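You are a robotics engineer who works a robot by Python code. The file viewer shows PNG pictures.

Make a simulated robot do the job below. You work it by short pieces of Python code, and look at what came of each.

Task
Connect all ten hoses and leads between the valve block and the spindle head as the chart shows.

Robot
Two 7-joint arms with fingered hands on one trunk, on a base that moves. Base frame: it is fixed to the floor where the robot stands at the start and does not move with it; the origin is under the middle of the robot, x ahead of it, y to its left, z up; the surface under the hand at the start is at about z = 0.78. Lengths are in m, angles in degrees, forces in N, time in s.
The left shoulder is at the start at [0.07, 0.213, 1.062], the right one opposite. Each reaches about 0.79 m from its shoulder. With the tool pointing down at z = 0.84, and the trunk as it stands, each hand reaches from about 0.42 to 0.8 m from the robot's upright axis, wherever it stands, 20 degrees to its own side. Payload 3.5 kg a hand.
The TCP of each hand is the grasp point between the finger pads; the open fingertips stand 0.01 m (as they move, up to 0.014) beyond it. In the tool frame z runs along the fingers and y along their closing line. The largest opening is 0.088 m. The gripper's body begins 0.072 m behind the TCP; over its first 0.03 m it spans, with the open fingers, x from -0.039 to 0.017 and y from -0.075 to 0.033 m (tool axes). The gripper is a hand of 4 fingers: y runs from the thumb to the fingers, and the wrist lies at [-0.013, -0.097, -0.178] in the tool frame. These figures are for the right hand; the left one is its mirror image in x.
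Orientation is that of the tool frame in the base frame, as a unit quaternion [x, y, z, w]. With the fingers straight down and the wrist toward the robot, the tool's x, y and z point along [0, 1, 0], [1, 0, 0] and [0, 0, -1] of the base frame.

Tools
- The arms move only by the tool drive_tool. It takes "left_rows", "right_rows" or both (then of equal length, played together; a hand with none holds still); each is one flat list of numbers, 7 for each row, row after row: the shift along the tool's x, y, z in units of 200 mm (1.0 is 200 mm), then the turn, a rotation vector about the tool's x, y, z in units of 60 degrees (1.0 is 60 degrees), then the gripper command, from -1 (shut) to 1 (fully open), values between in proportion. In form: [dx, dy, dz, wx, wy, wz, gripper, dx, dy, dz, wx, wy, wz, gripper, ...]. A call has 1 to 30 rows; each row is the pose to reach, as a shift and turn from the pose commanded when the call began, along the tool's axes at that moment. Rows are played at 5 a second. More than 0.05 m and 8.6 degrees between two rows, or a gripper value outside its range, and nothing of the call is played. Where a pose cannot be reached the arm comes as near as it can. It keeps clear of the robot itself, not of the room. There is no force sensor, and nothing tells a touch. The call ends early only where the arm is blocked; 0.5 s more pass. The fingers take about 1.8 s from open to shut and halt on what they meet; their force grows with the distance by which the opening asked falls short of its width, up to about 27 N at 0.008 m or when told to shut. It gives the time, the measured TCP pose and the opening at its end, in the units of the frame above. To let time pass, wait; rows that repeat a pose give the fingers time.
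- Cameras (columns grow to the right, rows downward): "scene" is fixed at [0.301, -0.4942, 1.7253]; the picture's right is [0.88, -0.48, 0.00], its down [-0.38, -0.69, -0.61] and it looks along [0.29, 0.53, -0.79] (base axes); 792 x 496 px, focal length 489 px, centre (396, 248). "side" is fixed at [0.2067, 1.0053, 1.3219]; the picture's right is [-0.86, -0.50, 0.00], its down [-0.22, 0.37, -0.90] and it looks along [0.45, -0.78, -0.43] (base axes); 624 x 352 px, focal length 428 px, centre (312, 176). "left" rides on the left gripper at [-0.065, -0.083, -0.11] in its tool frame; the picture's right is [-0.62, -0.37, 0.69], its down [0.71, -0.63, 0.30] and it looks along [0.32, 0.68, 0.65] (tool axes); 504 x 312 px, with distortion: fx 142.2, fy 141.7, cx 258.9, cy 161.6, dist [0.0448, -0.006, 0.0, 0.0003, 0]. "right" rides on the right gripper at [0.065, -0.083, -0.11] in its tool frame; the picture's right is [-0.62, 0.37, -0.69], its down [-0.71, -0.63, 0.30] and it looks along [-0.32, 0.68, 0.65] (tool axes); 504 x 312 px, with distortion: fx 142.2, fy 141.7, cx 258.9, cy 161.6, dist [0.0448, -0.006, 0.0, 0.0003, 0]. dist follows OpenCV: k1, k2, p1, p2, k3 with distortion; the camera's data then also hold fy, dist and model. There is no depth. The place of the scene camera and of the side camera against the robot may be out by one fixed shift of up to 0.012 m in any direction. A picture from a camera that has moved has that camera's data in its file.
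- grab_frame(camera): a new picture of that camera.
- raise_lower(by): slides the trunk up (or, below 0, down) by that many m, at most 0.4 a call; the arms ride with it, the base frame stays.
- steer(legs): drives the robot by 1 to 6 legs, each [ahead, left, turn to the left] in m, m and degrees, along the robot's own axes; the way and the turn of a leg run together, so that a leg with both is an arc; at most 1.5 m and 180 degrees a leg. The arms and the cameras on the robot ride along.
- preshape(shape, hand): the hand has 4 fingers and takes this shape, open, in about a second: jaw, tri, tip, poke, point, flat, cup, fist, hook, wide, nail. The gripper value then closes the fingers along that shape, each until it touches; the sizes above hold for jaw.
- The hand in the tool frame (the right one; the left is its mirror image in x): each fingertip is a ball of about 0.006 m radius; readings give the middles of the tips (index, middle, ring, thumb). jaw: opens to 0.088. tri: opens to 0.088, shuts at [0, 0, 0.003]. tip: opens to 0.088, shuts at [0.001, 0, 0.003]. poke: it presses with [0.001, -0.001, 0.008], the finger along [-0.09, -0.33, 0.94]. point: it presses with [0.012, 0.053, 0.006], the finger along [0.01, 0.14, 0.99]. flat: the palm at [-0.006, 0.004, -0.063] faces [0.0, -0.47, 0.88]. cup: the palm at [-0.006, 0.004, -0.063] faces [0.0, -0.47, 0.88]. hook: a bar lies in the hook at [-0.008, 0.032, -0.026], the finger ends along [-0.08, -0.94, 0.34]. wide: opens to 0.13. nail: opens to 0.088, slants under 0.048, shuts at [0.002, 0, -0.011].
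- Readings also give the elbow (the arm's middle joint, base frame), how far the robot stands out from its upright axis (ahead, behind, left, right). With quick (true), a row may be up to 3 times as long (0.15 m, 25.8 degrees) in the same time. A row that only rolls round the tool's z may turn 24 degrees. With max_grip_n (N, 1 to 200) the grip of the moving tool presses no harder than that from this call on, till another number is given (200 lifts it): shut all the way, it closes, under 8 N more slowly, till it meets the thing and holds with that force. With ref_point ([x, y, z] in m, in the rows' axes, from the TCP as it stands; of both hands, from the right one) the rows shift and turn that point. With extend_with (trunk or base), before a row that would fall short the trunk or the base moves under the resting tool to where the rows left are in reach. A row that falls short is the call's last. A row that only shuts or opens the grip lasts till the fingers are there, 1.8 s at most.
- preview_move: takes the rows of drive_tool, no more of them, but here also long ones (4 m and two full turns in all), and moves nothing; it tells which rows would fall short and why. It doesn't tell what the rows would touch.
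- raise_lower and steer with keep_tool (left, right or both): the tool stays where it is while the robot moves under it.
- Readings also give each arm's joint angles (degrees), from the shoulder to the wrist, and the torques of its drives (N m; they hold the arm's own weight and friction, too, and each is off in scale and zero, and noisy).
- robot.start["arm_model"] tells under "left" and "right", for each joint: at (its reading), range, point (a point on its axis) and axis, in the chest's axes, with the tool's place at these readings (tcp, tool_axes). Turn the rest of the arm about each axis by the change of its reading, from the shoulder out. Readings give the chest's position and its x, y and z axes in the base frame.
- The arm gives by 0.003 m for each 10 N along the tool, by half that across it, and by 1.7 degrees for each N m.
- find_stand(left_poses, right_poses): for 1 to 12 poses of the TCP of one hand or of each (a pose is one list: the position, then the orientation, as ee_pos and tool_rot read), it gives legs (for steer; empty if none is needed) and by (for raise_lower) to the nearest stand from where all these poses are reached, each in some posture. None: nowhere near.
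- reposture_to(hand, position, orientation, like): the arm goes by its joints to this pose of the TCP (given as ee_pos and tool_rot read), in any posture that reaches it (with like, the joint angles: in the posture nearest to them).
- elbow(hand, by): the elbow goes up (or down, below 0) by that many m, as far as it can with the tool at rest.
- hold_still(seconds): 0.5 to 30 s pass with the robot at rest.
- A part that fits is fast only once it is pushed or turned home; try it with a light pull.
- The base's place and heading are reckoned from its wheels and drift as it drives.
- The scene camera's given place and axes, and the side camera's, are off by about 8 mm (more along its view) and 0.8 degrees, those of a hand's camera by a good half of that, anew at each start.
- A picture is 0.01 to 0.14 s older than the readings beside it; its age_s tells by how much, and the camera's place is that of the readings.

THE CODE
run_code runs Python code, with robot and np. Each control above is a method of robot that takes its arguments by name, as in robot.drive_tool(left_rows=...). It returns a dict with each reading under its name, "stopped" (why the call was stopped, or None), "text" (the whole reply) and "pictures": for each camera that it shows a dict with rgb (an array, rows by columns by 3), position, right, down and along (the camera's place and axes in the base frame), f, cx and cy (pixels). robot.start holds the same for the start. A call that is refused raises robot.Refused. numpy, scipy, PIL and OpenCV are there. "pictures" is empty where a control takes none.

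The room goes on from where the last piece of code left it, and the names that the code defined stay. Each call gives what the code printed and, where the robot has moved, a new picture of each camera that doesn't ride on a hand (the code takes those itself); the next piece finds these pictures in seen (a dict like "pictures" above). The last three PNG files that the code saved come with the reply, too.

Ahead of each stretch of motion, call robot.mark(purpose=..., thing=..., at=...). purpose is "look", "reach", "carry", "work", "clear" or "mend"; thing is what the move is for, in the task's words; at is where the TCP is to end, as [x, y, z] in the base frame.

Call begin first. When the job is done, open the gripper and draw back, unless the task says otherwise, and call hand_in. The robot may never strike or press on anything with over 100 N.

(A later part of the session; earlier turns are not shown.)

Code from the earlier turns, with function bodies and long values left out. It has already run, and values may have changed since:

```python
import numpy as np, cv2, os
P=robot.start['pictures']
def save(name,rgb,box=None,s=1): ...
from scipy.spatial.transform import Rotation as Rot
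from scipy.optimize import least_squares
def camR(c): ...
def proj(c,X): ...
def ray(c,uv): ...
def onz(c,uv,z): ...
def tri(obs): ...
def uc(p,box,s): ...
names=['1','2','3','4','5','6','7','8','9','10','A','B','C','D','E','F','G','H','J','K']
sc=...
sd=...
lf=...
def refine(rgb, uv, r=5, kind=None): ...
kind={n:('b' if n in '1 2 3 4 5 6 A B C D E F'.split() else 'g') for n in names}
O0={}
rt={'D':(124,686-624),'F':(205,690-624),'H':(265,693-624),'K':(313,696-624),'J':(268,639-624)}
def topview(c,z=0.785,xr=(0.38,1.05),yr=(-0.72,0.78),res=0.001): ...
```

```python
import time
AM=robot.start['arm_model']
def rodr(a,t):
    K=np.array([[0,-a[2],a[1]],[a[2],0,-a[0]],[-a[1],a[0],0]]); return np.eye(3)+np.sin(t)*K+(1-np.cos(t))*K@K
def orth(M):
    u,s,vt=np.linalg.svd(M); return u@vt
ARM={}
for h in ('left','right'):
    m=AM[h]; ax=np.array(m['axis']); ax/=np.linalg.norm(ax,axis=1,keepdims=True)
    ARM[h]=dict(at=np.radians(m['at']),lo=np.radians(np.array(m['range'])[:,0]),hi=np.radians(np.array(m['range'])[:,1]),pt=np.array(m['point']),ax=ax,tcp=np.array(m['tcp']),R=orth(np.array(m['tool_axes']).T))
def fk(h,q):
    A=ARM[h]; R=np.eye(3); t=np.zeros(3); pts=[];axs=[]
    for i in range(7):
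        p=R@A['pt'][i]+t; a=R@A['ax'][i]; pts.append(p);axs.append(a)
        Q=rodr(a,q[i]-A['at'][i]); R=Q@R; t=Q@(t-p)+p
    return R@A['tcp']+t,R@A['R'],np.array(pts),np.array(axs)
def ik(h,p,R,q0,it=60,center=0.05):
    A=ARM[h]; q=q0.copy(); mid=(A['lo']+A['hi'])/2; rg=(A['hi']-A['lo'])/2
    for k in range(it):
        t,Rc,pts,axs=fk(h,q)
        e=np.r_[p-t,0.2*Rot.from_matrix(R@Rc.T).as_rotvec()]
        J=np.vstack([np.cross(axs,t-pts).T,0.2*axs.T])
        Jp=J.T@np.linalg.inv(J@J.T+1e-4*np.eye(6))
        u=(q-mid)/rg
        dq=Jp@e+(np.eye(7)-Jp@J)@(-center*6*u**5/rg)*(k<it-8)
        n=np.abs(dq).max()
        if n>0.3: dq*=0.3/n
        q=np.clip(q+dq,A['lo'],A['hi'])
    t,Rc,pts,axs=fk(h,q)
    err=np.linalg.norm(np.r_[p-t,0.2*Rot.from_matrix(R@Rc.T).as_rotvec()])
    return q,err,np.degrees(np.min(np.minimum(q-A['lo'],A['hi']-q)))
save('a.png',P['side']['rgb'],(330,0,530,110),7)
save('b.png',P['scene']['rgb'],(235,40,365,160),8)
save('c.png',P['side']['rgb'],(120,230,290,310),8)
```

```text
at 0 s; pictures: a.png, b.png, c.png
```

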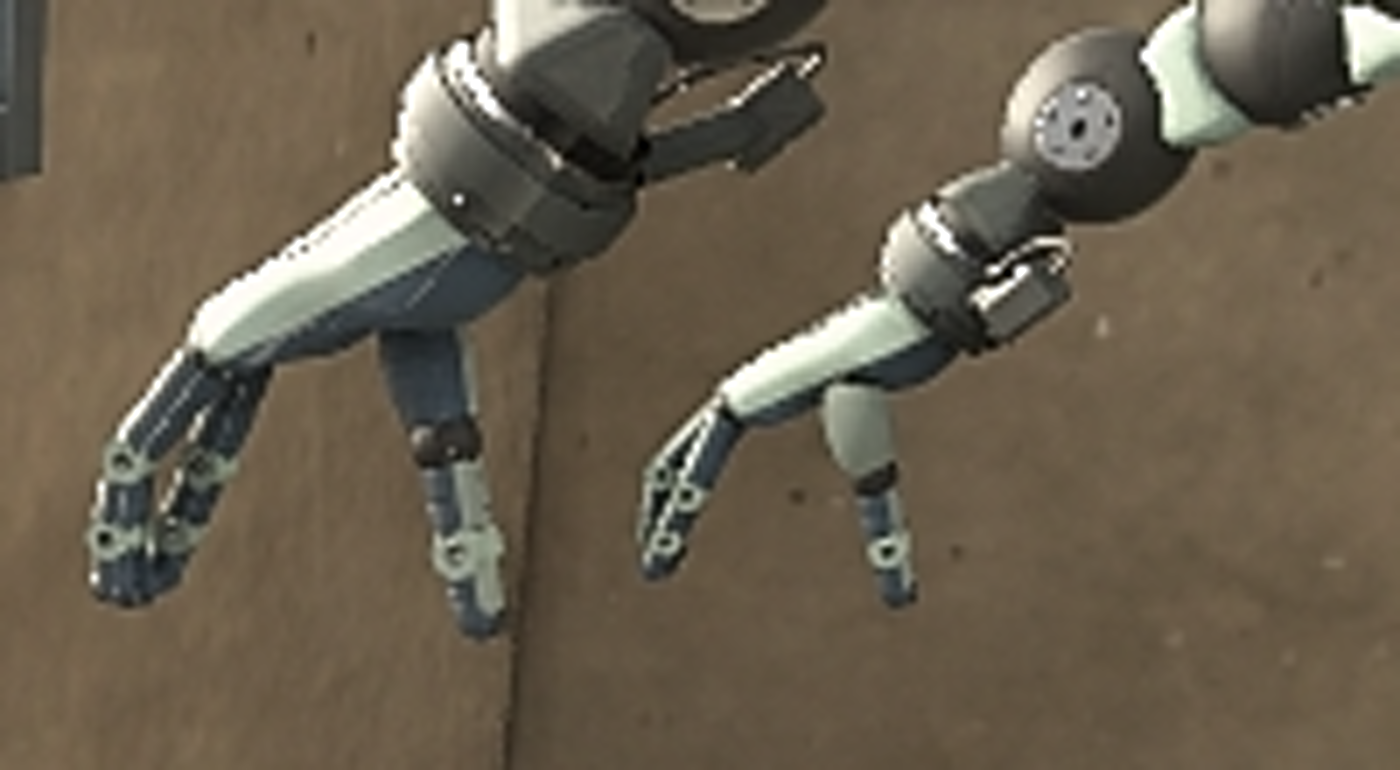

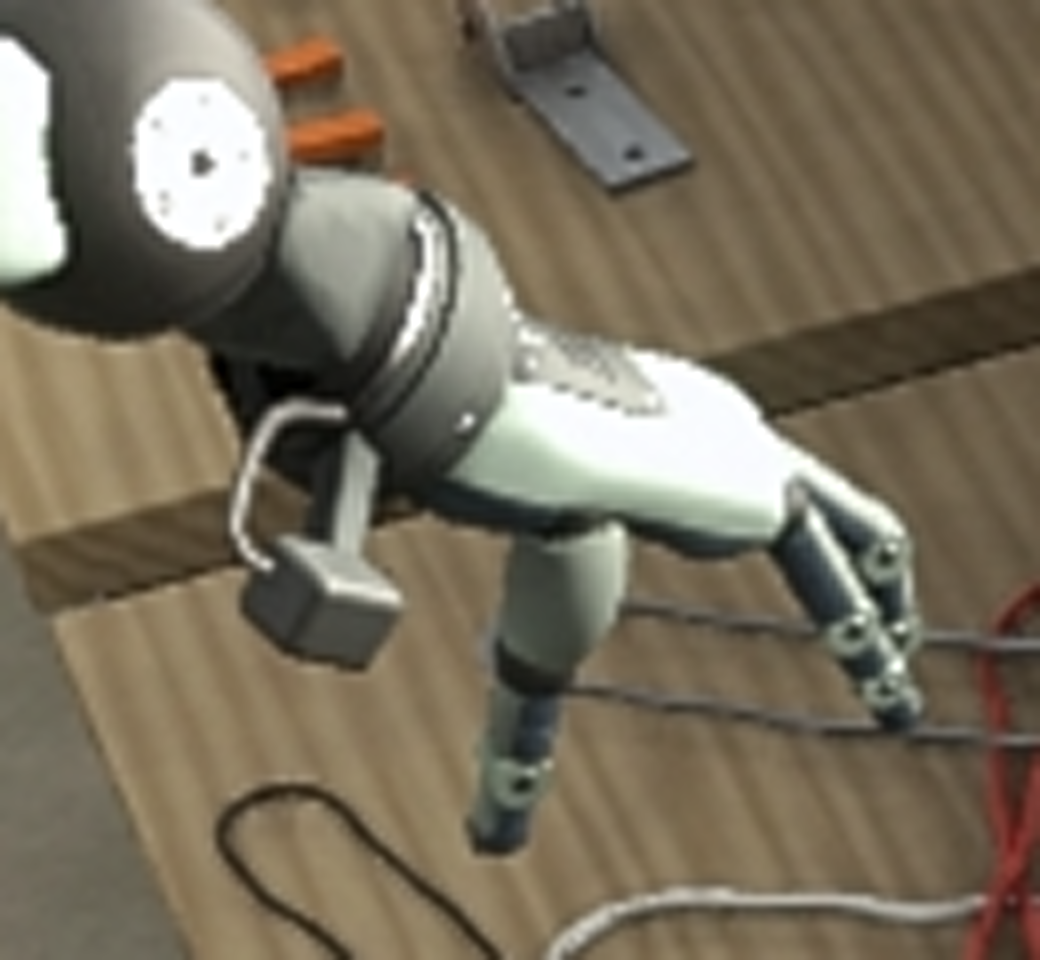

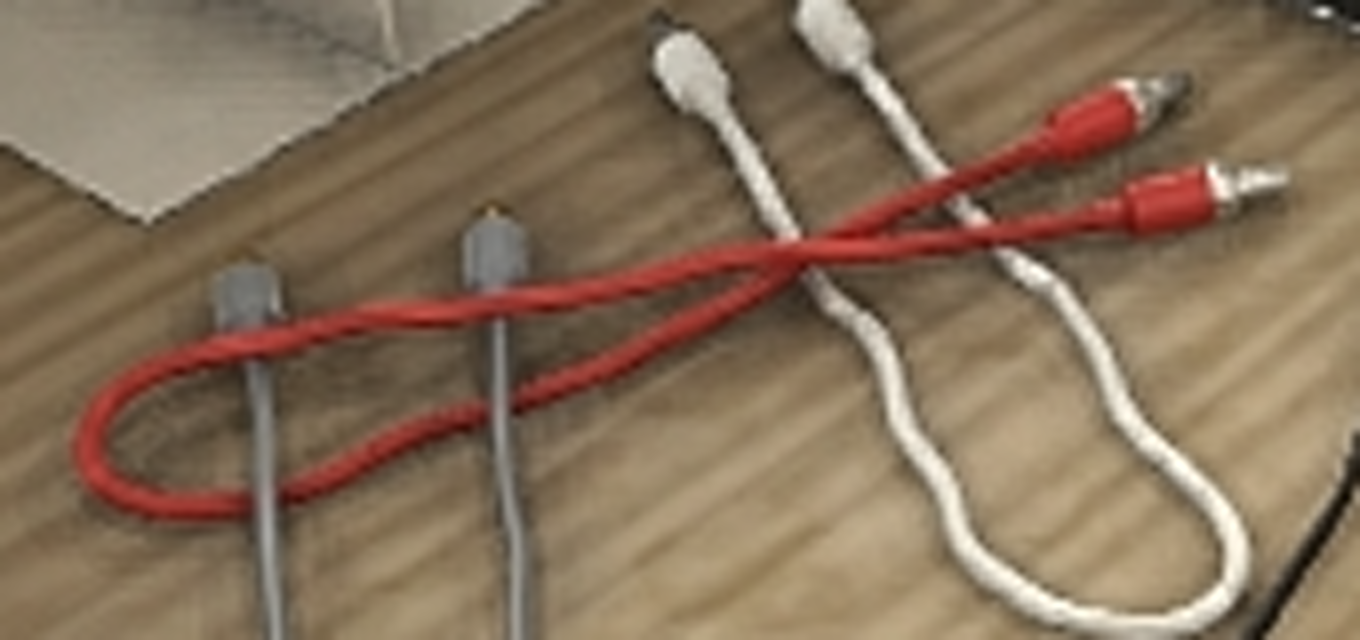

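```python
DN=np.array([0,0,-1.]); 
def unit(v): v=np.array(v,float); return v/np.linalg.norm(v)
def hv(deg): return np.array([np.cos(np.radians(deg)),np.sin(np.radians(deg)),0])
SG={'right':1,'left':-1}
def frameR(h,d,n,a):
    # d plug direction, n approach direction square to it; a = angle between tool z and plug
    a=np.radians(a); z=np.cos(a)*d+np.sin(a)*n; x=SG[h]*(np.sin(a)*d-np.cos(a)*n); return np.array([x,np.cross(z,x),z]).T
def graspR(h,yaw,a,roll=0):
    d=hv(yaw); n=rodr(d,np.radians(roll))@DN; return frameR(h,d,n,a)
def insR(h,head,a): return frameR(h,DN,hv(head),a)
q0={h:ARM[h]['at'].copy() for h in ARM}
def chk(h,p,R,base,cz=1.06):
    Rb=rodr(np.array([0,0,1.]),np.radians(base[2])); c=np.array([base[0]+0.003,base[1],cz])
    q=q0[h].copy(); t0,R0,_,_=fk(h,q); pl=Rb.T@(p-c); Rl=Rb.T@R; w=Rot.from_matrix(Rl@R0.T).as_rotvec()
    for s in (.25,.5,.75): q,_,_=ik(h,t0+s*(pl-t0),Rot.from_rotvec(s*w).as_matrix()@R0,q,it=12)
    return ik(h,pl,Rl,q,it=50)
plugs={'orange':('right',(0.53,-0.09),80),'yellow':('right',(0.66,-0.12),65),'purple':('right',(0.68,-0.23),70),'blue':('right',(0.79,-0.3),0),'brown':('right',(0.92,-0.15),98),'green':('right',(0.86,0.11),88),'black':('left',(0.56,0.41),-77),'red':('left',(0.67,0.41),-125),'white':('left',(0.81,0.41),-28),'grey':('left',(0.82,0.55),-40)}
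for base,cz in [((0,0,0),1.06),((0.12,0.13,0),1.06),((0.12,0.13,0),1.2),((0.2,0.13,0),1.2)]:
    print(base,cz)
    for k,(h,xy,yaw) in plugs.items():
        q,e,m=chk(h,np.r_[xy,0.79],graspR(h,yaw,45),base,cz); print('  ',k,np.round(np.degrees(q)),round(e,3),round(m))
    for h in ('right','left'):
      for n,p in [('1',(0.56,0.28,0.88)),('9',(0.735,0.268,0.88)),('B',(0.54,0.02,0.92)),('K',(0.715,0.01,0.92))]:
        print('  ',h,n,[(hd,)+(lambda r:(round(r[2]) if r[1]<0.002 else 'X',))(chk(h,np.array(p),insR(h,hd,45),base,cz)) for hd in (-90,-60,-30,0,30,60,90)])
```

```text
(0, 0, 0) 1.06
   orange [116.  25.  15. 112. -22.  29.  -3.] 0.0 32
   yellow [109.  18.  22.  86.  -5.  22.  19.] 0.0 41
   purple [106.  28.  13.  71. -22.   3.  12.] 0.0 51
   blue [ 77.  -3. -57.   6.   0. -43. 137.] 0.013 4
   brown [ 78.   6.  60.   2.  -0. -45. -21.] 0.178 0
   green [ 79. -16.  42.   2.   0. -25.   8.] 0.135 0
   black [104.  70.  37.  75.  -5. -26. -32.] 0.0 66
   red [ 72.  33.  65.   2.  -0. -91. -52.] 0.113 0
   white [87. 16. -4. 24.  1. -7. 64.] 0.032 22
   grey [ 77.  32.  46.   9.  -0. -19.  11.] 0.099 7
   right 1 [(-90, 'X'), (-60, 'X'), (-30, 'X'), (0, 'X'), (30, 3), (60, 'X'), (90, 'X')]
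   right 9 [(-90, 'X'), (-60, 'X'), (-30, 'X'), (0, 'X'), (30, 'X'), (60, 'X'), (90, 'X')]
   right B [(-90, 'X'), (-60, 4), (-30, 28), (0, 32), (30, 34), (60, 34), (90, 11)]
   right K [(-90, 'X'), (-60, 'X'), (-30, 19), (0, 23), (30, 'X'), (60, 'X'), (90, 'X')]
   left 1 [(-90, 'X'), (-60, 15), (-30, 36), (0, 29), (30, 27), (60, 27), (90, 24)]
   left 9 [(-90, 'X'), (-60, 'X'), (-30, 'X'), (0, 35), (30, 48), (60, 36), (90, 9)]
   left B [(-90, 10), (-60, 41), (-30, 39), (0, 29), (30, 30), (60, 9), (90, 'X')]
   left K [(-90, 'X'), (-60, 'X'), (-30, 'X'), (0, 30), (30, 24), (60, 'X'), (90, 'X')]
(0.12, 0.13, 0) 1.06
   orange [130.  49. -17. 130. -44.  17. -37.] 0.0 14
   yellow [123.  38.  -3. 111. -30.  25.  -4.] 0.0 33
   purple [121.  49.  -5.  89. -34.  -1.  -7.] 0.0 49
   blue [107.  19.  12.  70.  38.  18.  76.] 0.0 42
   brown [ 75.  18.  64.   2.  -0. -58. -30.] 0.098 0
   green [ 79.  -1.  50.  13.  -0. -31.  -8.] 0.0 11
   black [117.  93.  35. 121.  11.   5. -46.] 0.0 23
   red [ 90.  47.  50.  53.  -0. -66. -52.] 0.0 49
   white [102.  32.  43.  80.  29.  35.  33.] 0.0 55
   grey [96. 47. 42. 61.  5.  7.  3.] 0.0 59
   right 1 [(-90, 'X'), (-60, 'X'), (-30, 'X'), (0, 23), (30, 28), (60, 23), (90, 16)]
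   right 9 [(-90, 'X'), (-60, 'X'), (-30, 10), (0, 20), (30, 18), (60, 'X'), (90, 'X')]
   right B [(-90, 2), (-60, 6), (-30, 'X'), (0, 'X'), (30, 15), (60, 28), (90, 26)]
   right K [(-90, 4), (-60, 26), (-30, 33), (0, 32), (30, 37), (60, 29), (90, 'X')]
   left 1 [(-90, 25), (-60, 19), (-30, 12), (0, 5), (30, 'X'), (60, 5), (90, 5)]
   left 9 [(-90, 'X'), (-60, 22), (-30, 44), (0, 45), (30, 38), (60, 29), (90, 6)]
   left B [(-90, 24), (-60, 34), (-30, 25), (0, 20), (30, 4), (60, 'X'), (90, 'X')]
   left K [(-90, 'X'), (-60, 17), (-30, 27), (0, 26), (30, 13), (60, 'X'), (90, 'X')]
(0.12, 0.13, 0) 1.2
   orange [ 84.  56.  17. 107. -45.  15. -45.] 0.0 37
   yellow [ 90.  37.  11.  88. -39.  27.  -9.] 0.0 45
   purple [ 81.  47.  17.  64. -42.  -0.  -7.] 0.0 42
   blue [78. 17. 22. 40. 33. 19. 70.] 0.0 38
   brown [ 68.  26.  71.  21.   0. -42. -41.] 0.136 19
   green [ 67.   5.  66.  23.  -0. -16. -27.] 0.05 21
   black [ 81.  65.  29.  99. -35.   5. -42.] 0.0 45
   red [ 60.  26.  67.   7.  -0. -80. -63.] 0.013 5
   white [78. 24. 44. 57. 13. 34. 27.] 0.0 47
   grey [60. 28. 65. 12. -5. -9. -4.] 0.0 10
   right 1 [(-90, 'X'), (-60, 'X'), (-30, 13), (0, 22), (30, 23), (60, 18), (90, 10)]
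   right 9 [(-90, 'X'), (-60, 'X'), (-30, 9), (0, 17), (30, 13), (60, 'X'), (90, 'X')]
   right B [(-90, 'X'), (-60, 0), (-30, 5), (0, 9), (30, 17), (60, 15), (90, 16)]
   right K [(-90, 4), (-60, 25), (-30, 36), (0, 36), (30, 34), (60, 27), (90, 'X')]
   left 1 [(-90, 19), (-60, 15), (-30, 12), (0, 14), (30, 12), (60, 4), (90, 0)]
   left 9 [(-90, 'X'), (-60, 'X'), (-30, 39), (0, 46), (30, 40), (60, 29), (90, 8)]
   left B [(-90, 17), (-60, 25), (-30, 32), (0, 27), (30, 'X'), (60, 'X'), (90, 'X')]
   left K [(-90, 'X'), (-60, 'X'), (-30, 22), (0, 23), (30, 15), (60, 0), (90, 'X')]
(0.2, 0.13, 0) 1.2
   orange [ 72.  69.  24. 117. -48.  12. -64.] 0.0 27
   yellow [ 86.  51.  16. 103. -46.  29. -31.] 0.0 38
   purple [ 86.  59.  15.  83. -43.   3. -23.] 0.0 41
   blue [89. 25. 19. 73. 37. 38. 79.] 0.0 47
   brown [ 66.  30.  72.  26.   1. -41. -45.] 0.074 24
   green [ 73.   6.  32.  37. -19.  -5.   2.] 0.0 29
   black [143. 113.  -9. 111.   2.  -1. -74.] 0.0 27
   red [ 71.  49.  48.  55. -17. -57. -55.] 0.0 53
   white [84. 34. 38. 83. 10. 50. 28.] 0.0 57
   grey [ 78.  49.  38.  63. -16.  17.   3.] 0.0 61
   right 1 [(-90, 'X'), (-60, 'X'), (-30, 'X'), (0, 20), (30, 24), (60, 20), (90, 11)]
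   right 9 [(-90, 'X'), (-60, 'X'), (-30, 14), (0, 22), (30, 20), (60, 15), (90, 'X')]
   right B [(-90, 'X'), (-60, 'X'), (-30, 'X'), (0, 'X'), (30, 0), (60, 0), (90, 0)]
   right K [(-90, 1), (-60, 16), (-30, 22), (0, 29), (30, 33), (60, 29), (90, 14)]
   left 1 [(-90, 0), (-60, 1), (-30, 'X'), (0, 'X'), (30, 'X'), (60, 'X'), (90, 'X')]
   left 9 [(-90, 'X'), (-60, 29), (-30, 29), (0, 35), (30, 30), (60, 20), (90, 5)]
   left B [(-90, 15), (-60, 18), (-30, 18), (0, 17), (30, 'X'), (60, 'X'), (90, 'X')]
   left K [(-90, 'X'), (-60, 21), (-30, 27), (0, 26), (30, 16), (60, 'X'), (90, 'X')]
at 0 s; pictures: none, as the robot has not moved
```

```python
import copy
ZAX=np.array([0,0,1.])
# ---- parameters
PAR=dict(scene=np.zeros(6),side=np.zeros(6),left=np.zeros(6),right=np.zeros(6),
         V=np.array([0.646,0.249,0.8585,np.radians(-4.4)]),S=np.array([0.630,0.040,0.8965,np.radians(-4.4)]),pitch=np.array([0.044,0.050]))
SIG=dict(scene=np.r_[[0.012]*3,[0.012]*3],side=np.r_[[0.012]*3,[0.012]*3],left=np.r_[[0.003]*3,[0.007]*3],right=np.r_[[0.003]*3,[0.007]*3],V=np.ones(4),S=np.ones(4),pitch=np.array([0.0002,0.0002]))
PRI={k:v.copy() for k,v in PAR.items()}
EP=0
def epT(e,par=None):
    par=par or PAR
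    if e==0: return np.eye(3),np.zeros(3)
    v=par['ep%d'%e]; R=rodr(ZAX,v[2]); c=np.array([0.6,0.14,0]); return R,c-R@c+np.array([v[0],v[1],0])
def sock(n,par=None):
    par=par or PAR; i=names.index(n); b=par['V'] if i<10 else par['S']; i%=10
    return b[:3]+rodr(ZAX,b[3])@np.array([(i//2-2)*par['pitch'][0],(0.5-i%2)*par['pitch'][1],0])
def cal(fr,par=None):
    # frame -> calibrated camera in the world
    par=par or PAR; c=dict(fr); v=par[fr['cam']]; R=fr['R0']; p=fr['p0']+R@v[:3]; R=R@Rot.from_rotvec(v[3:]).as_matrix()
    if fr['cam'] in('left','right'):
        Re,te=epT(fr['ep'],par); p=Re@p+te; R=Re@R
    c['position']=p; c['right'],c['down'],c['along']=R.T; return c
def camR(c): return np.array([c['right'],c['down'],c['along']]).T
def mkframe(cam,pic):
    f=dict(pic); f['cam']=cam; f['R0']=orth(camR(pic)); f['p0']=np.array(pic['position']); f['ep']=EP; return f
def rect(c,ctr,half=0.018,res=0.00025):
    g=np.arange(-half,half+1e-9,res); Y,X=np.meshgrid(ctr[1]-g,ctr[0]-g)
    uv=proj(c,np.stack([X.ravel(),Y.ravel(),np.full(X.size,ctr[2])],1)).astype(np.float32)
    H,W=c['rgb'].shape[:2]
    ok=(uv[:,0].min()>0)&(uv[:,1].min()>0)&(uv[:,0].max()<W-1)&(uv[:,1].max()<H-1)&((ctr-c['position'])@c['along']>0.02)
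    return cv2.remap(c['rgb'].astype(np.float32),uv[:,0].reshape(X.shape),uv[:,1].reshape(X.shape),cv2.INTER_CUBIC),X,Y,ok
def findsock(c,n,search=0.010,ctr=None):
    ctr=sock(n) if ctr is None else ctr
    res=0.0005; im,X,Y,ok=rect(c,ctr,0.015+search,res)
    if not ok:
        im,X,Y,ok=rect(c,ctr,0.015+0.003,res)
        if not ok: return None
    w=(im[...,2]-im[...,0])*(1 if kind[n]=='b' else -1)
    g=np.arange(-0.015,0.015+1e-9,res); r=np.hypot(*np.meshgrid(g,g)); ro=0.0102 if kind[n]=='b' else 0.0095
    T=cv2.GaussianBlur(((r<ro)*(0.4+0.6*(r>0.004))).astype(np.float32),(0,0),2.0)
    M=cv2.matchTemplate(w.astype(np.float32),T,cv2.TM_CCOEFF_NORMED)
    i,j=np.unravel_index(M.argmax(),M.shape)
    if not(0<i<M.shape[0]-1 and 0<j<M.shape[1]-1): return None
    di=0.5*(M[i-1,j]-M[i+1,j])/(M[i-1,j]-2*M[i,j]+M[i+1,j]); dj=0.5*(M[i,j-1]-M[i,j+1])/(M[i,j-1]-2*M[i,j]+M[i,j+1])
    k=len(g)//2; p=np.array([X[i+k,0]-di*res,Y[0,j+k]-dj*res,ctr[2]])
    return proj(c,p)[0],M[i,j],p-ctr
OBS=[]   # (frame, socket name, uv, sigma)
PTS=[]   # (frame, known point fn or array, epoch, uv, sigma)
USED=set()
def addframe(f,search=0.010,thr=0.85,verbose=True,sig=0.3):
    c=cal(f); out=[]
    for n in names:
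        if n in USED: continue
        r=findsock(c,n,search)
        if r is not None and r[1]>thr: OBS.append((f,n,r[0],sig)); out.append((n,np.round(r[2][:2]*1000,1).tolist()))
    if verbose: print(f['cam'],out)
    return len(out)
def ba(keys=None,verbose=True):
    keys=keys or list(PAR); x0=np.concatenate([PAR[k] for k in keys])
    groups={}
    for f,n,uv,s in OBS: groups.setdefault(id(f),(f,[]))[1].append((n,uv,s))
    def unpack(x):
        par=dict(PAR); i=0
        for k in keys: par[k]=x[i:i+len(PAR[k])]; i+=len(PAR[k])
        return par
    def res(x,rep=False):
        par=unpack(x); r=[(par[k]-PRI[k])/SIG[k] for k in keys]; r.append([(par['V'][3]-par['S'][3])/0.002])
        SK={n:sock(n,par) for n in names}
        for f,l in groups.values():
            e=proj(cal(f,par),np.array([SK[n] for n,_,_ in l]))-np.array([u for _,u,_ in l])
            if rep: print('  ',f['cam'],f['ep'],len(l),'mean',e.mean(0).round(2),'rms',np.sqrt((e**2).mean()).round(2))
            s=np.array([s for _,_,s in l])[:,None]
            if f['cam'] in('left','right'): e=e-0.6*e.mean(0)
            r.append((e/s).ravel())
        for f,X,ep,uv,s in PTS:
            Re,te=epT(ep,par); e=proj(cal(f,par),Re@X+te)[0]-uv
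            if rep: print('   pt',f['cam'],e.round(1))
            r.append(e/s)
        return np.concatenate(r)
    s=least_squares(res,x0,loss='soft_l1',f_scale=2.0,x_scale=0.001)
    PAR.update({k:v.copy() for k,v in unpack(s.x).items()})
    cov=np.linalg.inv(s.jac.T@s.jac); sd_=np.sqrt(np.diag(cov)); i=0
    if verbose:
        if verbose>1: res(s.x,True)
        for k in keys: print(k,PAR[k],'+-',sd_[i:i+len(PAR[k])]); i+=len(PAR[k])
F0={k:mkframe(k,P[k]) for k in P}
for (k,n),uv in O0.items(): OBS.append((F0[k],n,uv,0.5))
ba(verbose=False); OBS.clear()
for k in F0: addframe(F0[k],0.005,0.75)
st=robot.start
def pose(r,h): return np.array(r[h+'_ee_pos']),Rot.from_quat(r[h+'_tool_rot']).as_matrix()
def tips(r,h):
    p,R=pose(r,h); return p+np.array(r[h+'_fingertips'])@R.T
def marks(c,X,box,s,col=(255,0,0),im=None):
    x0,y0,x1,y1=box
    if im is None: im=cv2.resize(c['rgb'][y0:y1,x0:x1],None,fx=s,fy=s,interpolation=cv2.INTER_CUBIC)
    for u in proj(c,X):
        cv2.circle(im,(int(round((u[0]-x0+.5)*s-.5)),int(round((u[1]-y0+.5)*s-.5))),3,col,-1)
    return im
ba(verbose=2)
TT=np.vstack([tips(st,'left'),tips(st,'right')])
save('a.png',marks(cal(F0['side']),TT,(330,40,480,110),8))
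save('b.png',np.hstack([marks(cal(F0['scene']),TT,(280,100,360,160),8),marks(cal(F0['scene']),TT,(410,325,500,385),8)]))
save('c.png',np.hstack([marks(cal(F0['left']),TT[:4],(215,125,325,255),6),marks(cal(F0['right']),TT[4:],(200,135,310,265),6)]))
```

```text
scene [('1', [0.1, 0.1]), ('2', [0.1, 0.2]), ('3', [-0.0, 0.1]), ('4', [-0.0, 0.1]), ('5', [0.0, 0.2]), ('6', [-0.0, 0.2]), ('7', [-0.1, 0.0]), ('8', [-0.1, 0.2]), ('9', [-0.1, 0.1]), ('10', [-0.2, 0.0]), ('A', [0.3, 0.1]), ('B', [0.1, 0.0]), ('C', [0.2, 0.0]), ('D', [0.2, 0.2]), ('E', [0.1, 0.1]), ('F', [0.1, 0.1]), ('G', [-0.0, 0.0]), ('H', [0.0, 0.0]), ('J', [0.1, 0.2]), ('K', [0.0, 0.0])]
right [('D', [0.6, 0.1]), ('F', [0.5, 0.1]), ('H', [0.5, 0.1]), ('K', [0.5, 0.2])]
left [('1', [0.4, -0.1]), ('2', [0.4, -0.0]), ('3', [0.5, 0.0]), ('4', [0.5, -0.1]), ('5', [0.5, -0.2]), ('6', [0.3, -0.2]), ('7', [0.6, -0.1]), ('8', [0.2, 0.1]), ('9', [0.4, 0.4]), ('10', [0.6, 0.1]), ('A', [0.6, -0.2]), ('B', [0.5, 0.0]), ('C', [0.5, -0.1]), ('D', [0.5, 0.1]), ('E', [0.4, -0.1]), ('F', [0.3, 0.2]), ('G', [0.4, 0.1]), ('H', [0.3, 0.1]), ('J', [0.1, 0.2]), ('K', [0.1, 0.4])]
side [('1', [0.2, -0.2]), ('2', [-0.0, 0.1]), ('3', [0.2, -0.1]), ('4', [0.0, 0.1]), ('5', [0.2, 0.1]), ('6', [-0.0, 0.0]), ('7', [0.2, -0.2]), ('8', [0.2, -0.0]), ('9', [0.5, -0.3]), ('10', [0.0, -0.1]), ('A', [-0.1, 0.8]), ('B', [-0.2, 1.1]), ('C', [-0.1, 0.7]), ('D', [-0.1, 1.2]), ('E', [-0.5, 0.5]), ('F', [-0.9, 1.8]), ('G', [-0.5, 1.4]), ('H', [-0.1, 0.3]), ('J', [0.4, -0.1]), ('K', [-1.1, 1.9])]
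   scene 0 20 mean [0. 0.] rms 0.02
   right 0 4 mean [0.03 0.  ] rms 0.04
   left 0 20 mean [-0.    0.02] rms 0.04
   side 0 20 mean [-0.  0.] rms 0.06
scene [-0.0044  0.0051 -0.0013 -0.003   0.0046  0.0078] +- [0.0053 0.0051 0.0043 0.0043 0.0047 0.0044]
side [ 0.0011 -0.005   0.0063  0.0002 -0.0021 -0.0054] +- [0.0059 0.0051 0.0049 0.0039 0.005  0.0038]
left [-0.0021  0.0033 -0.0007 -0.0037 -0.0004  0.0002] +- [0.0026 0.0028 0.0024 0.0046 0.0046 0.0044]
right [ 0.0016  0.001   0.0029 -0.0022  0.0059 -0.0004] +- [0.0027 0.0025 0.0026 0.0047 0.0065 0.006 ]
V [ 0.6456  0.2481  0.859  -0.0715] +- [0.0028 0.003  0.0029 0.0048]
S [ 0.6303  0.0386  0.8949 -0.0714] +- [0.0027 0.0029 0.0028 0.0046]
pitch [0.044 0.05 ] +- [0.0002 0.0002]
at 0 s; pictures: a.png, b.png, c.png
```

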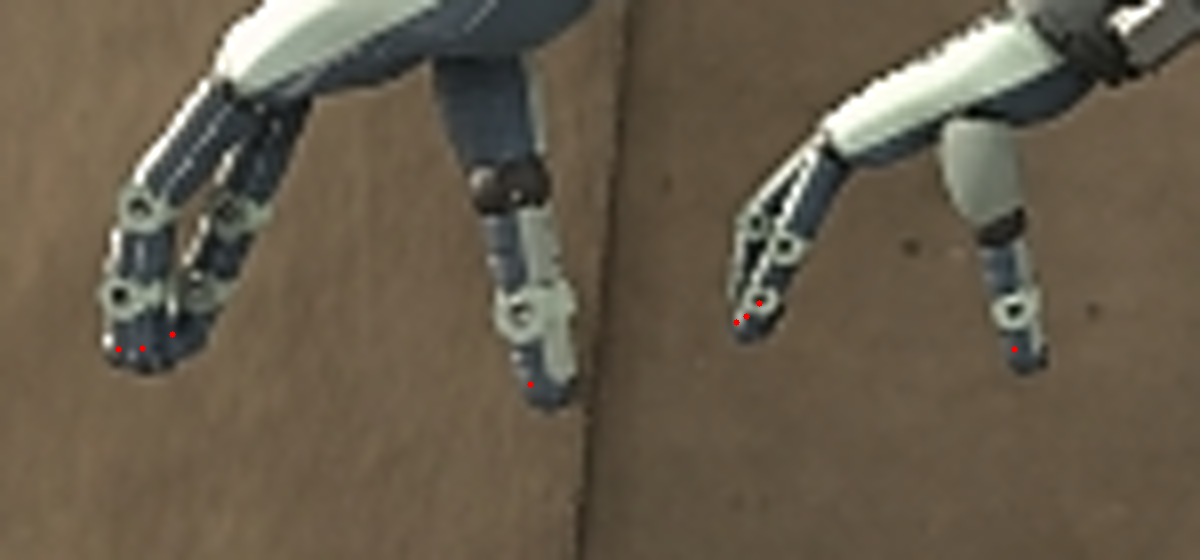

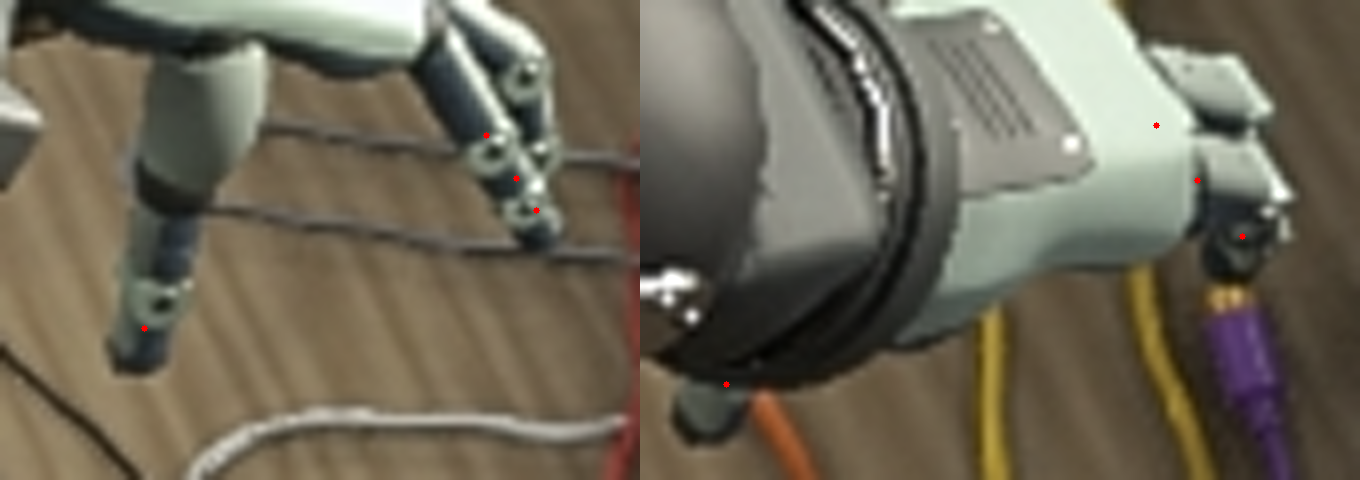

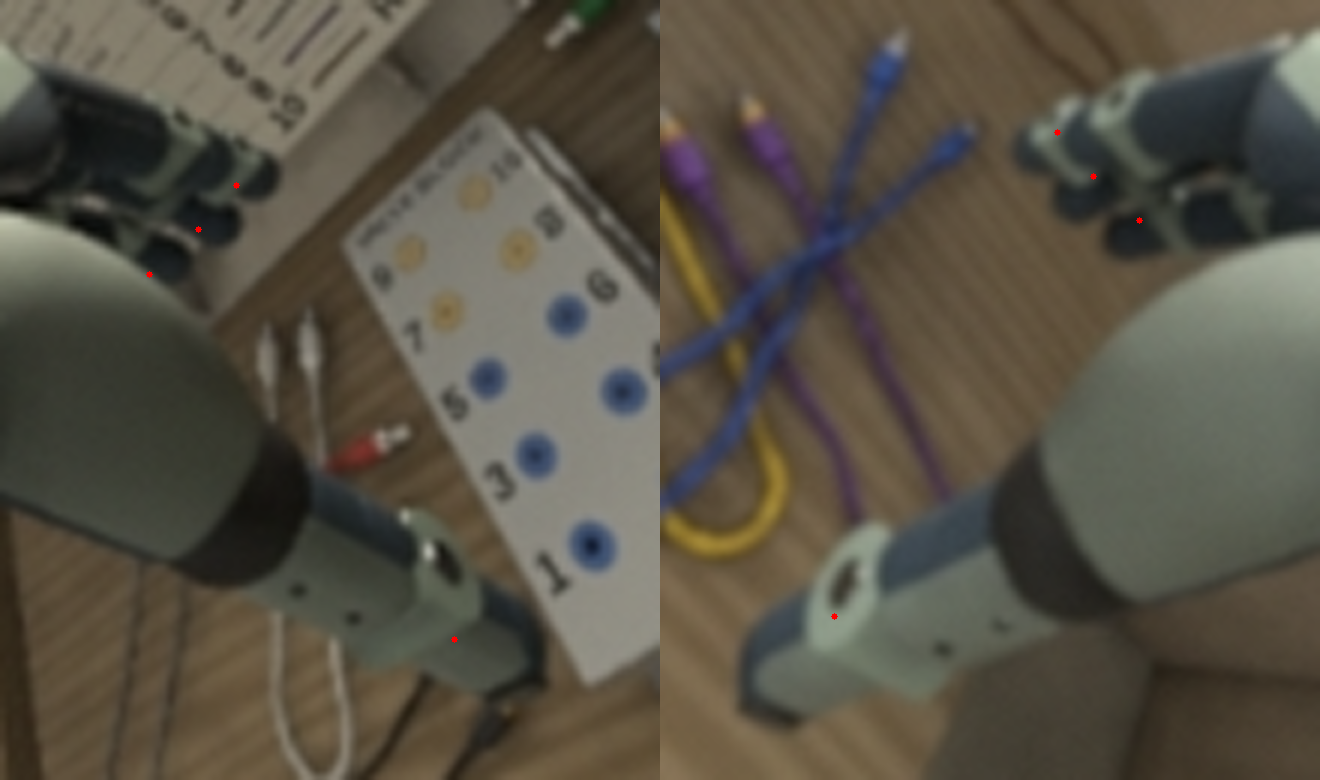

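```python
CUR=dict(robot.start); GRIP={'left':1.0,'right':1.0}; LOG=[]
def upd(r):
    for k,v in r.items():
        if k!='pictures': CUR[k]=v
    if r.get('stopped'): print('STOPPED',r['stopped'])
    return r
def wpose(h,r=None):
    p,R=pose(r or CUR,h); Re,te=epT(EP); return Re@p+te,Re@R
def tord(p):
    Re,te=epT(EP); return Re.T@(np.array(p)-te)
def mark(purpose,thing,at): robot.mark(purpose=purpose,thing=thing,at=[float(round(v,3)) for v in tord(at)])
def snap(*cams):
    out={}
    for k in (cams or ('scene','side','left','right')):
        f=mkframe(k,robot.grab_frame(camera=k)['pictures'][k]); f['rd']=dict(CUR); out[k]=f
    LOG.append(out); return out
def gcmd(w): return float(np.clip(-1+2*w/0.088,-1,1))
from scipy.interpolate import PchipInterpolator,CubicSpline
from scipy.spatial.transform import RotationSpline,Slerp
def mkpath(h,wps,step=0.035,astep=7.5,start=None,ease=True):
    # wps: list of (p,R or None,grip or None); returns a list of (p,R,g), smooth through the waypoints
    p0,R0=start or wpose(h); Ps=[p0];Rs=[R0];Gs=[GRIP[h]]
    for w in wps:
        Ps.append(np.array(w[0],float) if w[0] is not None else Ps[-1]); Rs.append(w[1] if len(w)>1 and w[1] is not None else Rs[-1]); Gs.append(w[2] if len(w)>2 and w[2] is not None else Gs[-1])
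    Ps=np.array(Ps); Q=Rot.from_matrix(np.array(Rs))
    seg=[max(np.linalg.norm(Ps[i+1]-Ps[i])/step,np.degrees((Q[i+1]*Q[i].inv()).magnitude())/astep,abs(Gs[i+1]-Gs[i])/0.22,1e-3) for i in range(len(Ps)-1)]
    t=np.r_[0,np.cumsum(seg)]; fp=PchipInterpolator(t,Ps); fr=Slerp(t,Q)
    u=np.linspace(0,t[-1],600); pp=fp(u); qq=fr(u); gg=np.interp(u,t,Gs)
    ds=np.max([np.linalg.norm(np.diff(pp,axis=0),axis=1)/step,np.degrees((qq[1:]*qq[:-1].inv()).magnitude())/astep,np.abs(np.diff(gg))/0.22,np.full(599,1e-9)],axis=0)
    s=np.r_[0,np.cumsum(ds)]; S=s[-1]
    n=max(1,int(np.ceil(S+(1.6 if ease and S>1.5 else 0))))
    v=np.ones(n)
    if ease and n>=4: v[[0,-1]]=0.4; v[[1,-2]]=0.8
    ss=np.cumsum(v)/v.sum()*S; uu=np.clip(np.interp(ss,s,u),0,t[-1])
    return [(fp(x),fr(x).as_matrix(),float(np.interp(x,t,Gs))) for x in uu]
def rows(path,p0,R0):
    out=[]
    for p,R,g in path: out+=list(R0.T@(p-p0)/0.2)+list(np.degrees(Rot.from_matrix(R0.T@R).as_rotvec())/60)+[float(np.clip(g,-1,1))]
    return [float(v) for v in out]
def play(paths,**kw):
    n=max(len(p) for p in paths.values()); paths={h:p+[p[-1]]*(n-len(p)) for h,p in paths.items()}
    base={h:wpose(h) for h in paths}; k=int(np.ceil(n/30)); m=int(np.ceil(n/k))
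    for i in range(0,n,m):
        r=upd(robot.drive_tool(**{h+'_rows':rows(p[i:i+m],*base[h]) for h,p in paths.items()},**kw))
        for h,p in paths.items(): base[h]=p[min(i+m,n)-1][:2]; GRIP[h]=p[min(i+m,n)-1][2]
        if r.get('stopped'): break
    for h,p in paths.items():
        pm,Rm=wpose(h); print(h,'at',pm,'err mm',((pm-p[-1][0])*1000).round(1),'deg',np.degrees(Rot.from_matrix(Rm@p[-1][1].T).as_rotvec()).round(1),'open',CUR[h+'_opening'],'q',CUR[h+'_joint angles'],'t',CUR['time_s'])
    return r
def go(h,wps,step=0.035,astep=7.5,ease=True,**kw): return play({h:mkpath(h,wps,step,astep,ease=ease)},**kw)
def prev(h,path):
    if len(path)>30: path=[path[int(i)] for i in np.linspace(0,len(path)-1,30)]
    r=robot.preview_move(**{h+'_rows':rows(path,*wpose(h))}); print(r['text']); return r
mark('reach','black lead',(0.59,0.42,0.79))
r=upd(robot.preshape(shape='tip',hand='left')); print(r['text'])
S=snap()
save('a.png',marks(cal(S['side']),tips(CUR,'left'),(330,0,450,110),8))
save('b.png',marks(cal(S['left']),tips(CUR,'left'),(150,100,400,312),5))
save('c.png',np.hstack([cv2.resize(S['side']['rgb'][250:300,280:335],None,fx=14,fy=14,interpolation=cv2.INTER_CUBIC),cv2.resize(S['scene']['rgb'][160:210,290:345],None,fx=14,fy=14,interpolation=cv2.INTER_CUBIC)]))
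```

```text
time_s: 0.9
left_ee_pos: [0.5324, 0.2103, 1.125]
left_tool_rot: [0.707, 0.708, -0.001, -0.001]
left_opening: 0.088
left_shape: tip
left_fingertips: [[-0.0008, 0.0483, 0.0016], [0.0077, -0.0032, -0.0357], [0.021, -0.0073, -0.0421], [0.0, -0.0495, 0.0014]]
left_joint angles: [161.8, 24.4, 37.7, 91.6, 53.0, -30.3, -27.4]
left_joint torques: [7.52, -2.28, 2.98, -6.64, -0.37, 0.32, 0.04]
left_elbow: [0.1769, 0.3192, 1.3172]
right_ee_pos: [0.518, -0.2601, 1.0403]
right_tool_rot: [0.707, 0.707, -0.001, -0.001]
right_opening: 0.0878
right_shape: jaw
right_fingertips: [[0.0047, 0.0497, 0.0019], [-0.0087, 0.05, 0.0022], [-0.023, 0.0497, -0.0001], [-0.0002, -0.0499, 0.0008]]
right_joint angles: [169.1, 3.0, -9.9, 109.8, -5.8, -22.3, -6.7]
right_joint torques: [7.11, -0.34, 0.21, -5.46, -0.14, 0.34, -0.04]
right_elbow: [0.1508, -0.2323, 1.3458]
trunk travel left (down, up): [-0.625, 0.215]
robot x, y, heading: [0.0007, 0.0031, 0.0]
stands out: [0.589, 0.265, 0.395, 0.311]
chest position: [0.0031, -0.0004, 1.0615]
chest axes: [[1.0, 0.0, -0.0026], [0.0, 1.0, -0.0001], [0.0026, 0.0001, 1.0]]
at 1 s; pictures: scene, side, a.png, b.png, c.png
```

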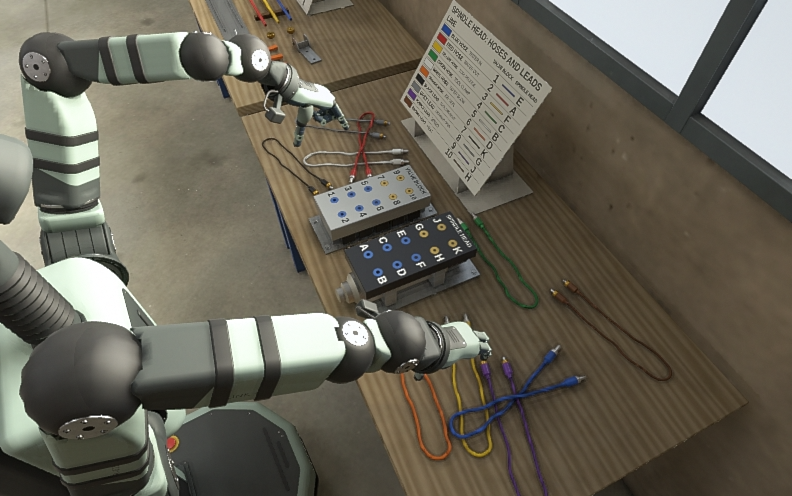

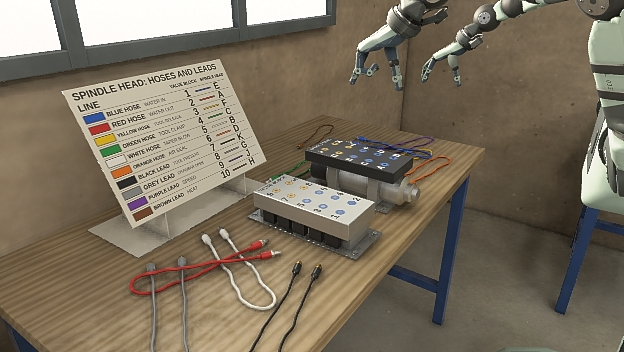

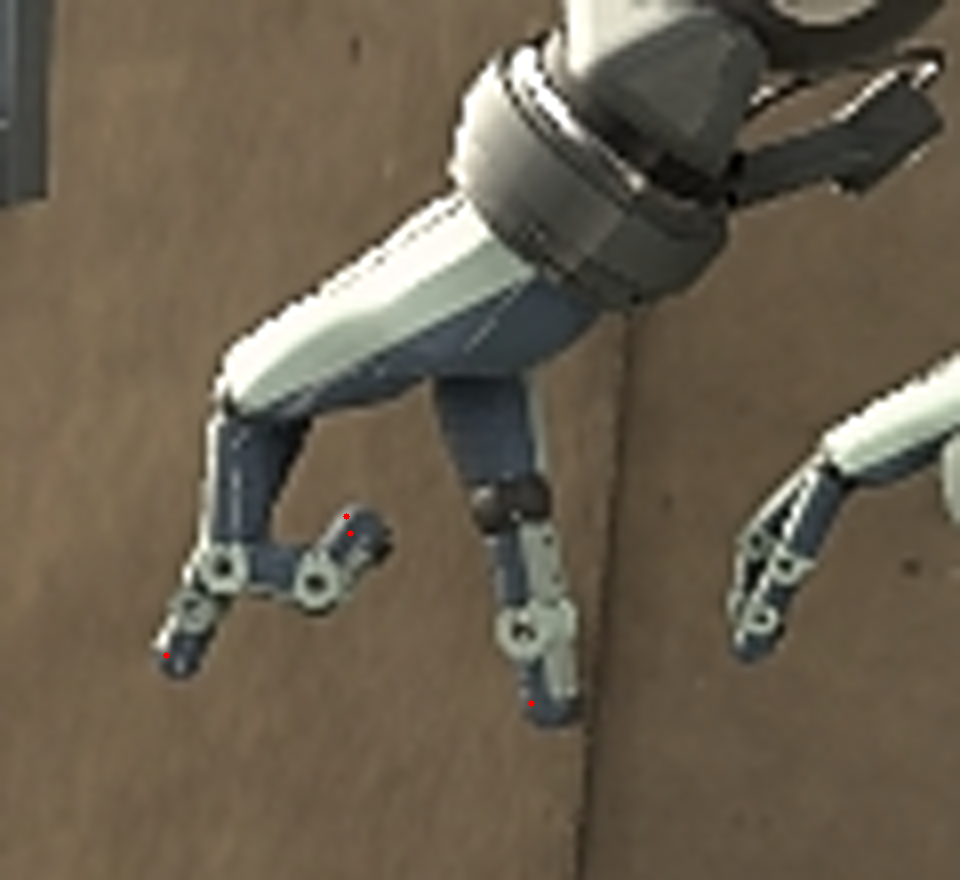

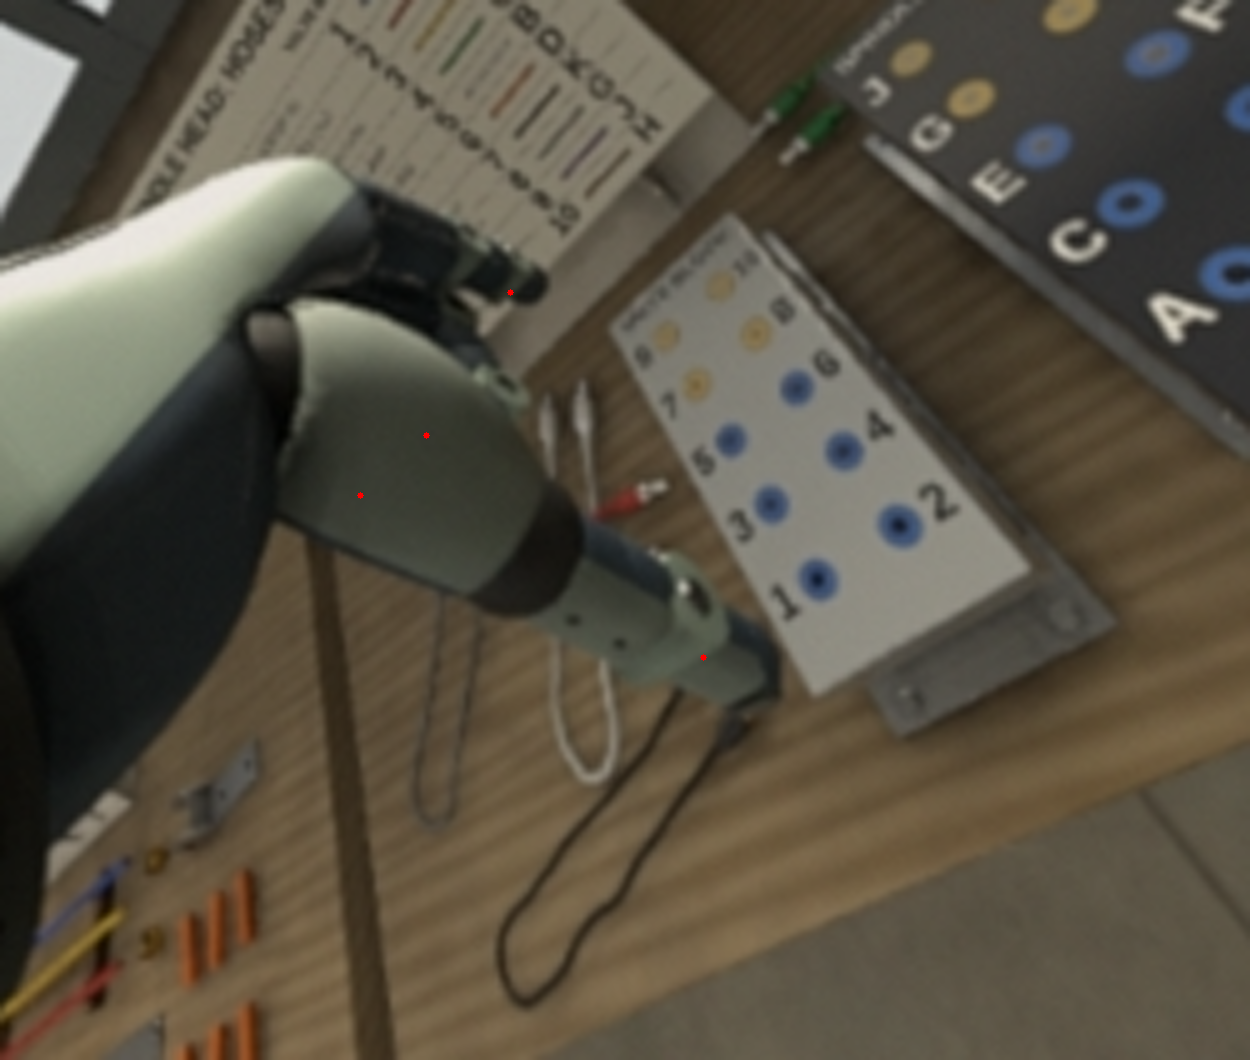

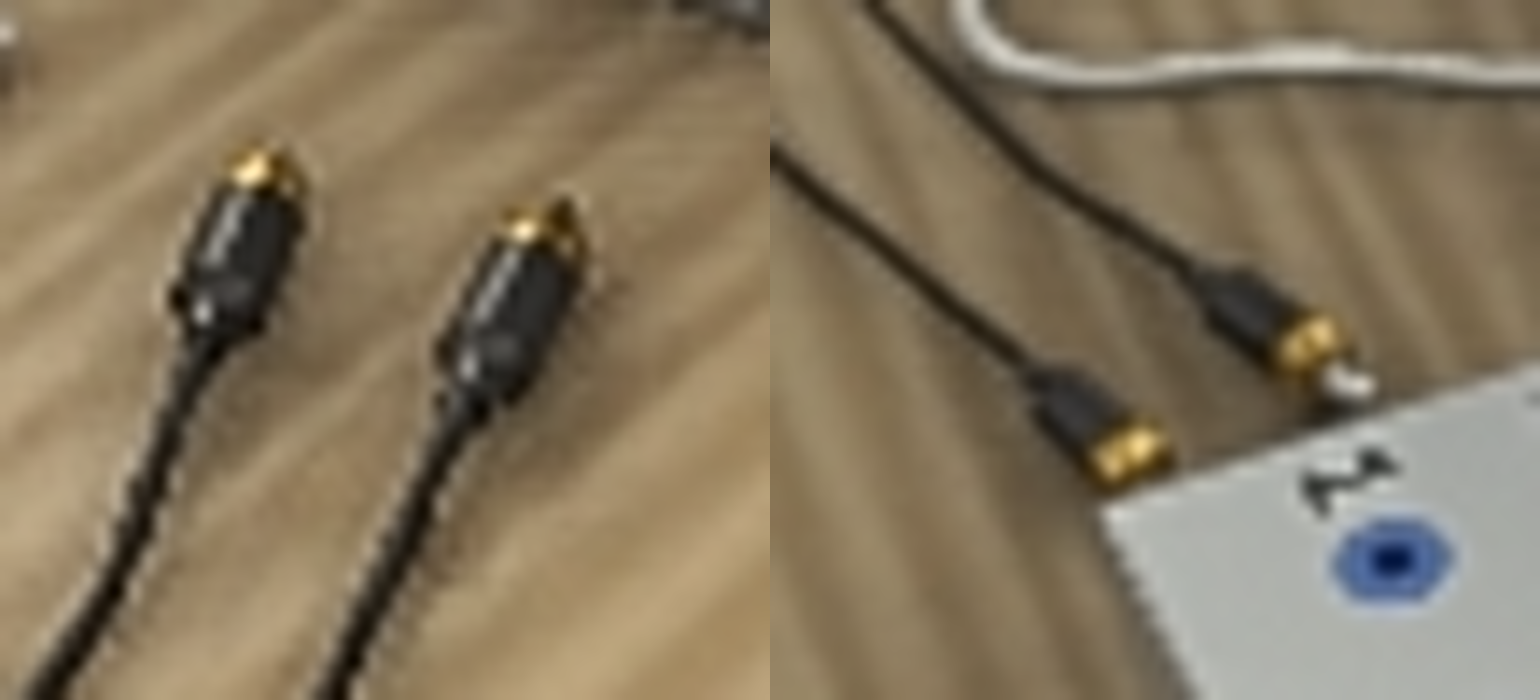

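```python
TL=tips(CUR,'left'); TR=tips(CUR,'right')
PTS+= [(S['side'],TL[0],0,uc((177,660),(330,0),8),0.8),(S['side'],TL[3],0,uc((552,703),(330,0),8),0.8),
       (S['left'],TL[0],0,uc((527,284),(150,100),5),1.5),(S['left'],TL[3],0,uc((745,673),(150,100),5),2.5),
       (F0['side'],TT[6],0,uc((748,325),(330,40),8),0.8),(F0['side'],TT[7],0,uc((1027,355),(330,40),8),0.8),
       (F0['scene'],TT[3],0,uc((138,346),(280,100),8),1.0),(F0['scene'],TT[7],0,uc((67,413),(410,325),8),1.0),
       (F0['right'],TT[4],0,uc((1038-660,150),(200,135),6),1.5),(F0['right'],TT[7],0,uc((785-660,680),(200,135),6),2.5)]
ba(verbose=2)
cs,cd=cal(S['scene']),cal(S['side'])
for nm,a,b in [('far gold',(538,345),(262,178)),('far rear',(455,290),(218,310)),('near gold',(360,455),(535,232)),('near rear',(285,392),(482,360))]:
    print(nm,*tri([(cs,uc(a,(290,160),14)),(cd,uc(b,(280,250),14))]))
# chart foot corner on the bench, valve block top corners
print(tri([(cs,uc((756,153),(250,90),5)),(cd,uc((115,591),(110,110),4))]))
for a,b in [((320,533),(955,459)),((408,701),(1060,369)),((795,375),(575,327)),((478,797),(1137,255)),((583,1008),(1211,188)),((1000,610),(781,164))]:
    print(*tri([(cs,uc(a,(250,90),5)),(cd,uc(b,(110,110),4))]))
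```

```text
scene 0 20 mean [-0.  0.] rms 0.03
   right 0 4 mean [-0.03  0.06] rms 0.05
   left 0 20 mean [0.02 0.02] rms 0.05
   side 0 20 mean [-0.01  0.  ] rms 0.07
   pt side [0.6 0. ]
   pt side [-0.5  0.6]
   pt left [-0.1  2.1]
   pt left [-2.5 -1.2]
   pt side [ 2.7 -1.5]
   pt side [-0.4  0.5]
   pt scene [-0.3 -0.1]
   pt scene [ 0.5 -0.3]
   pt right [0.5 0.5]
   pt right [ 2.6 -4.1]
scene [-0.0011 -0.0011 -0.001  -0.005   0.0035  0.0057] +- [0.0035 0.0037 0.0032 0.0037 0.0037 0.0031]
side [-0.0031 -0.0019  0.0057  0.0047 -0.0018 -0.0073] +- [0.0033 0.0033 0.004  0.003  0.0032 0.0029]
left [-0.0068  0.0026  0.0009 -0.004   0.0013 -0.0028] +- [0.0015 0.0014 0.0013 0.004  0.0041 0.0032]
right [ 0.0059 -0.003   0.0041  0.0008  0.0011 -0.0037] +- [0.0016 0.0015 0.0018 0.0042 0.0054 0.0043]
V [ 0.6487  0.2503  0.8606 -0.0699] +- [0.0012 0.0015 0.0014 0.0034]
S [ 0.6338  0.0407  0.8973 -0.0696] +- [0.001  0.0012 0.0011 0.0032]
pitch [0.044 0.05 ] +- [0.0001 0.0002]
far gold [0.5933 0.4013 0.7924] [array([ 0.0597, -0.0636]), array([0.0963, 0.0625])]
far rear [0.586  0.4259 0.7885] [array([-0.1232,  0.1298]), array([-0.2049, -0.1328])]
near gold [0.5527 0.3919 0.7921] [array([ 0.1795, -0.1757]), array([0.2833, 0.1723])]
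near rear [0.5473 0.4169 0.7888] [array([ 0.0585, -0.0569]), array([0.0954, 0.0582])]
(array([0.8988, 0.5476, 0.7829]), [array([-0.2109,  0.3847]), array([-0.4729, -0.4078])])
[0.5248 0.317  0.8594] [array([ 0.0063, -0.006 ]), array([0.009 , 0.0052])]
[0.5172 0.1999 0.8594] [array([-0.2387,  0.2162]), array([-0.2922, -0.1558])]
[0.781  0.2997 0.8595] [array([-0.0064,  0.0096]), array([-0.0096, -0.008 ])]
[0.5107 0.1076 0.8956] [array([-0.686 ,  0.6149]), array([-0.7436, -0.3788])]
[ 0.5027 -0.0091  0.8978] [array([-0.0347,  0.0302]), array([-0.0327, -0.0152])]
[0.7663 0.0903 0.8935] [array([ 0.0822, -0.1112]), array([0.0905, 0.073 ])]
at 1 s; pictures: none, as the robot has not moved
```

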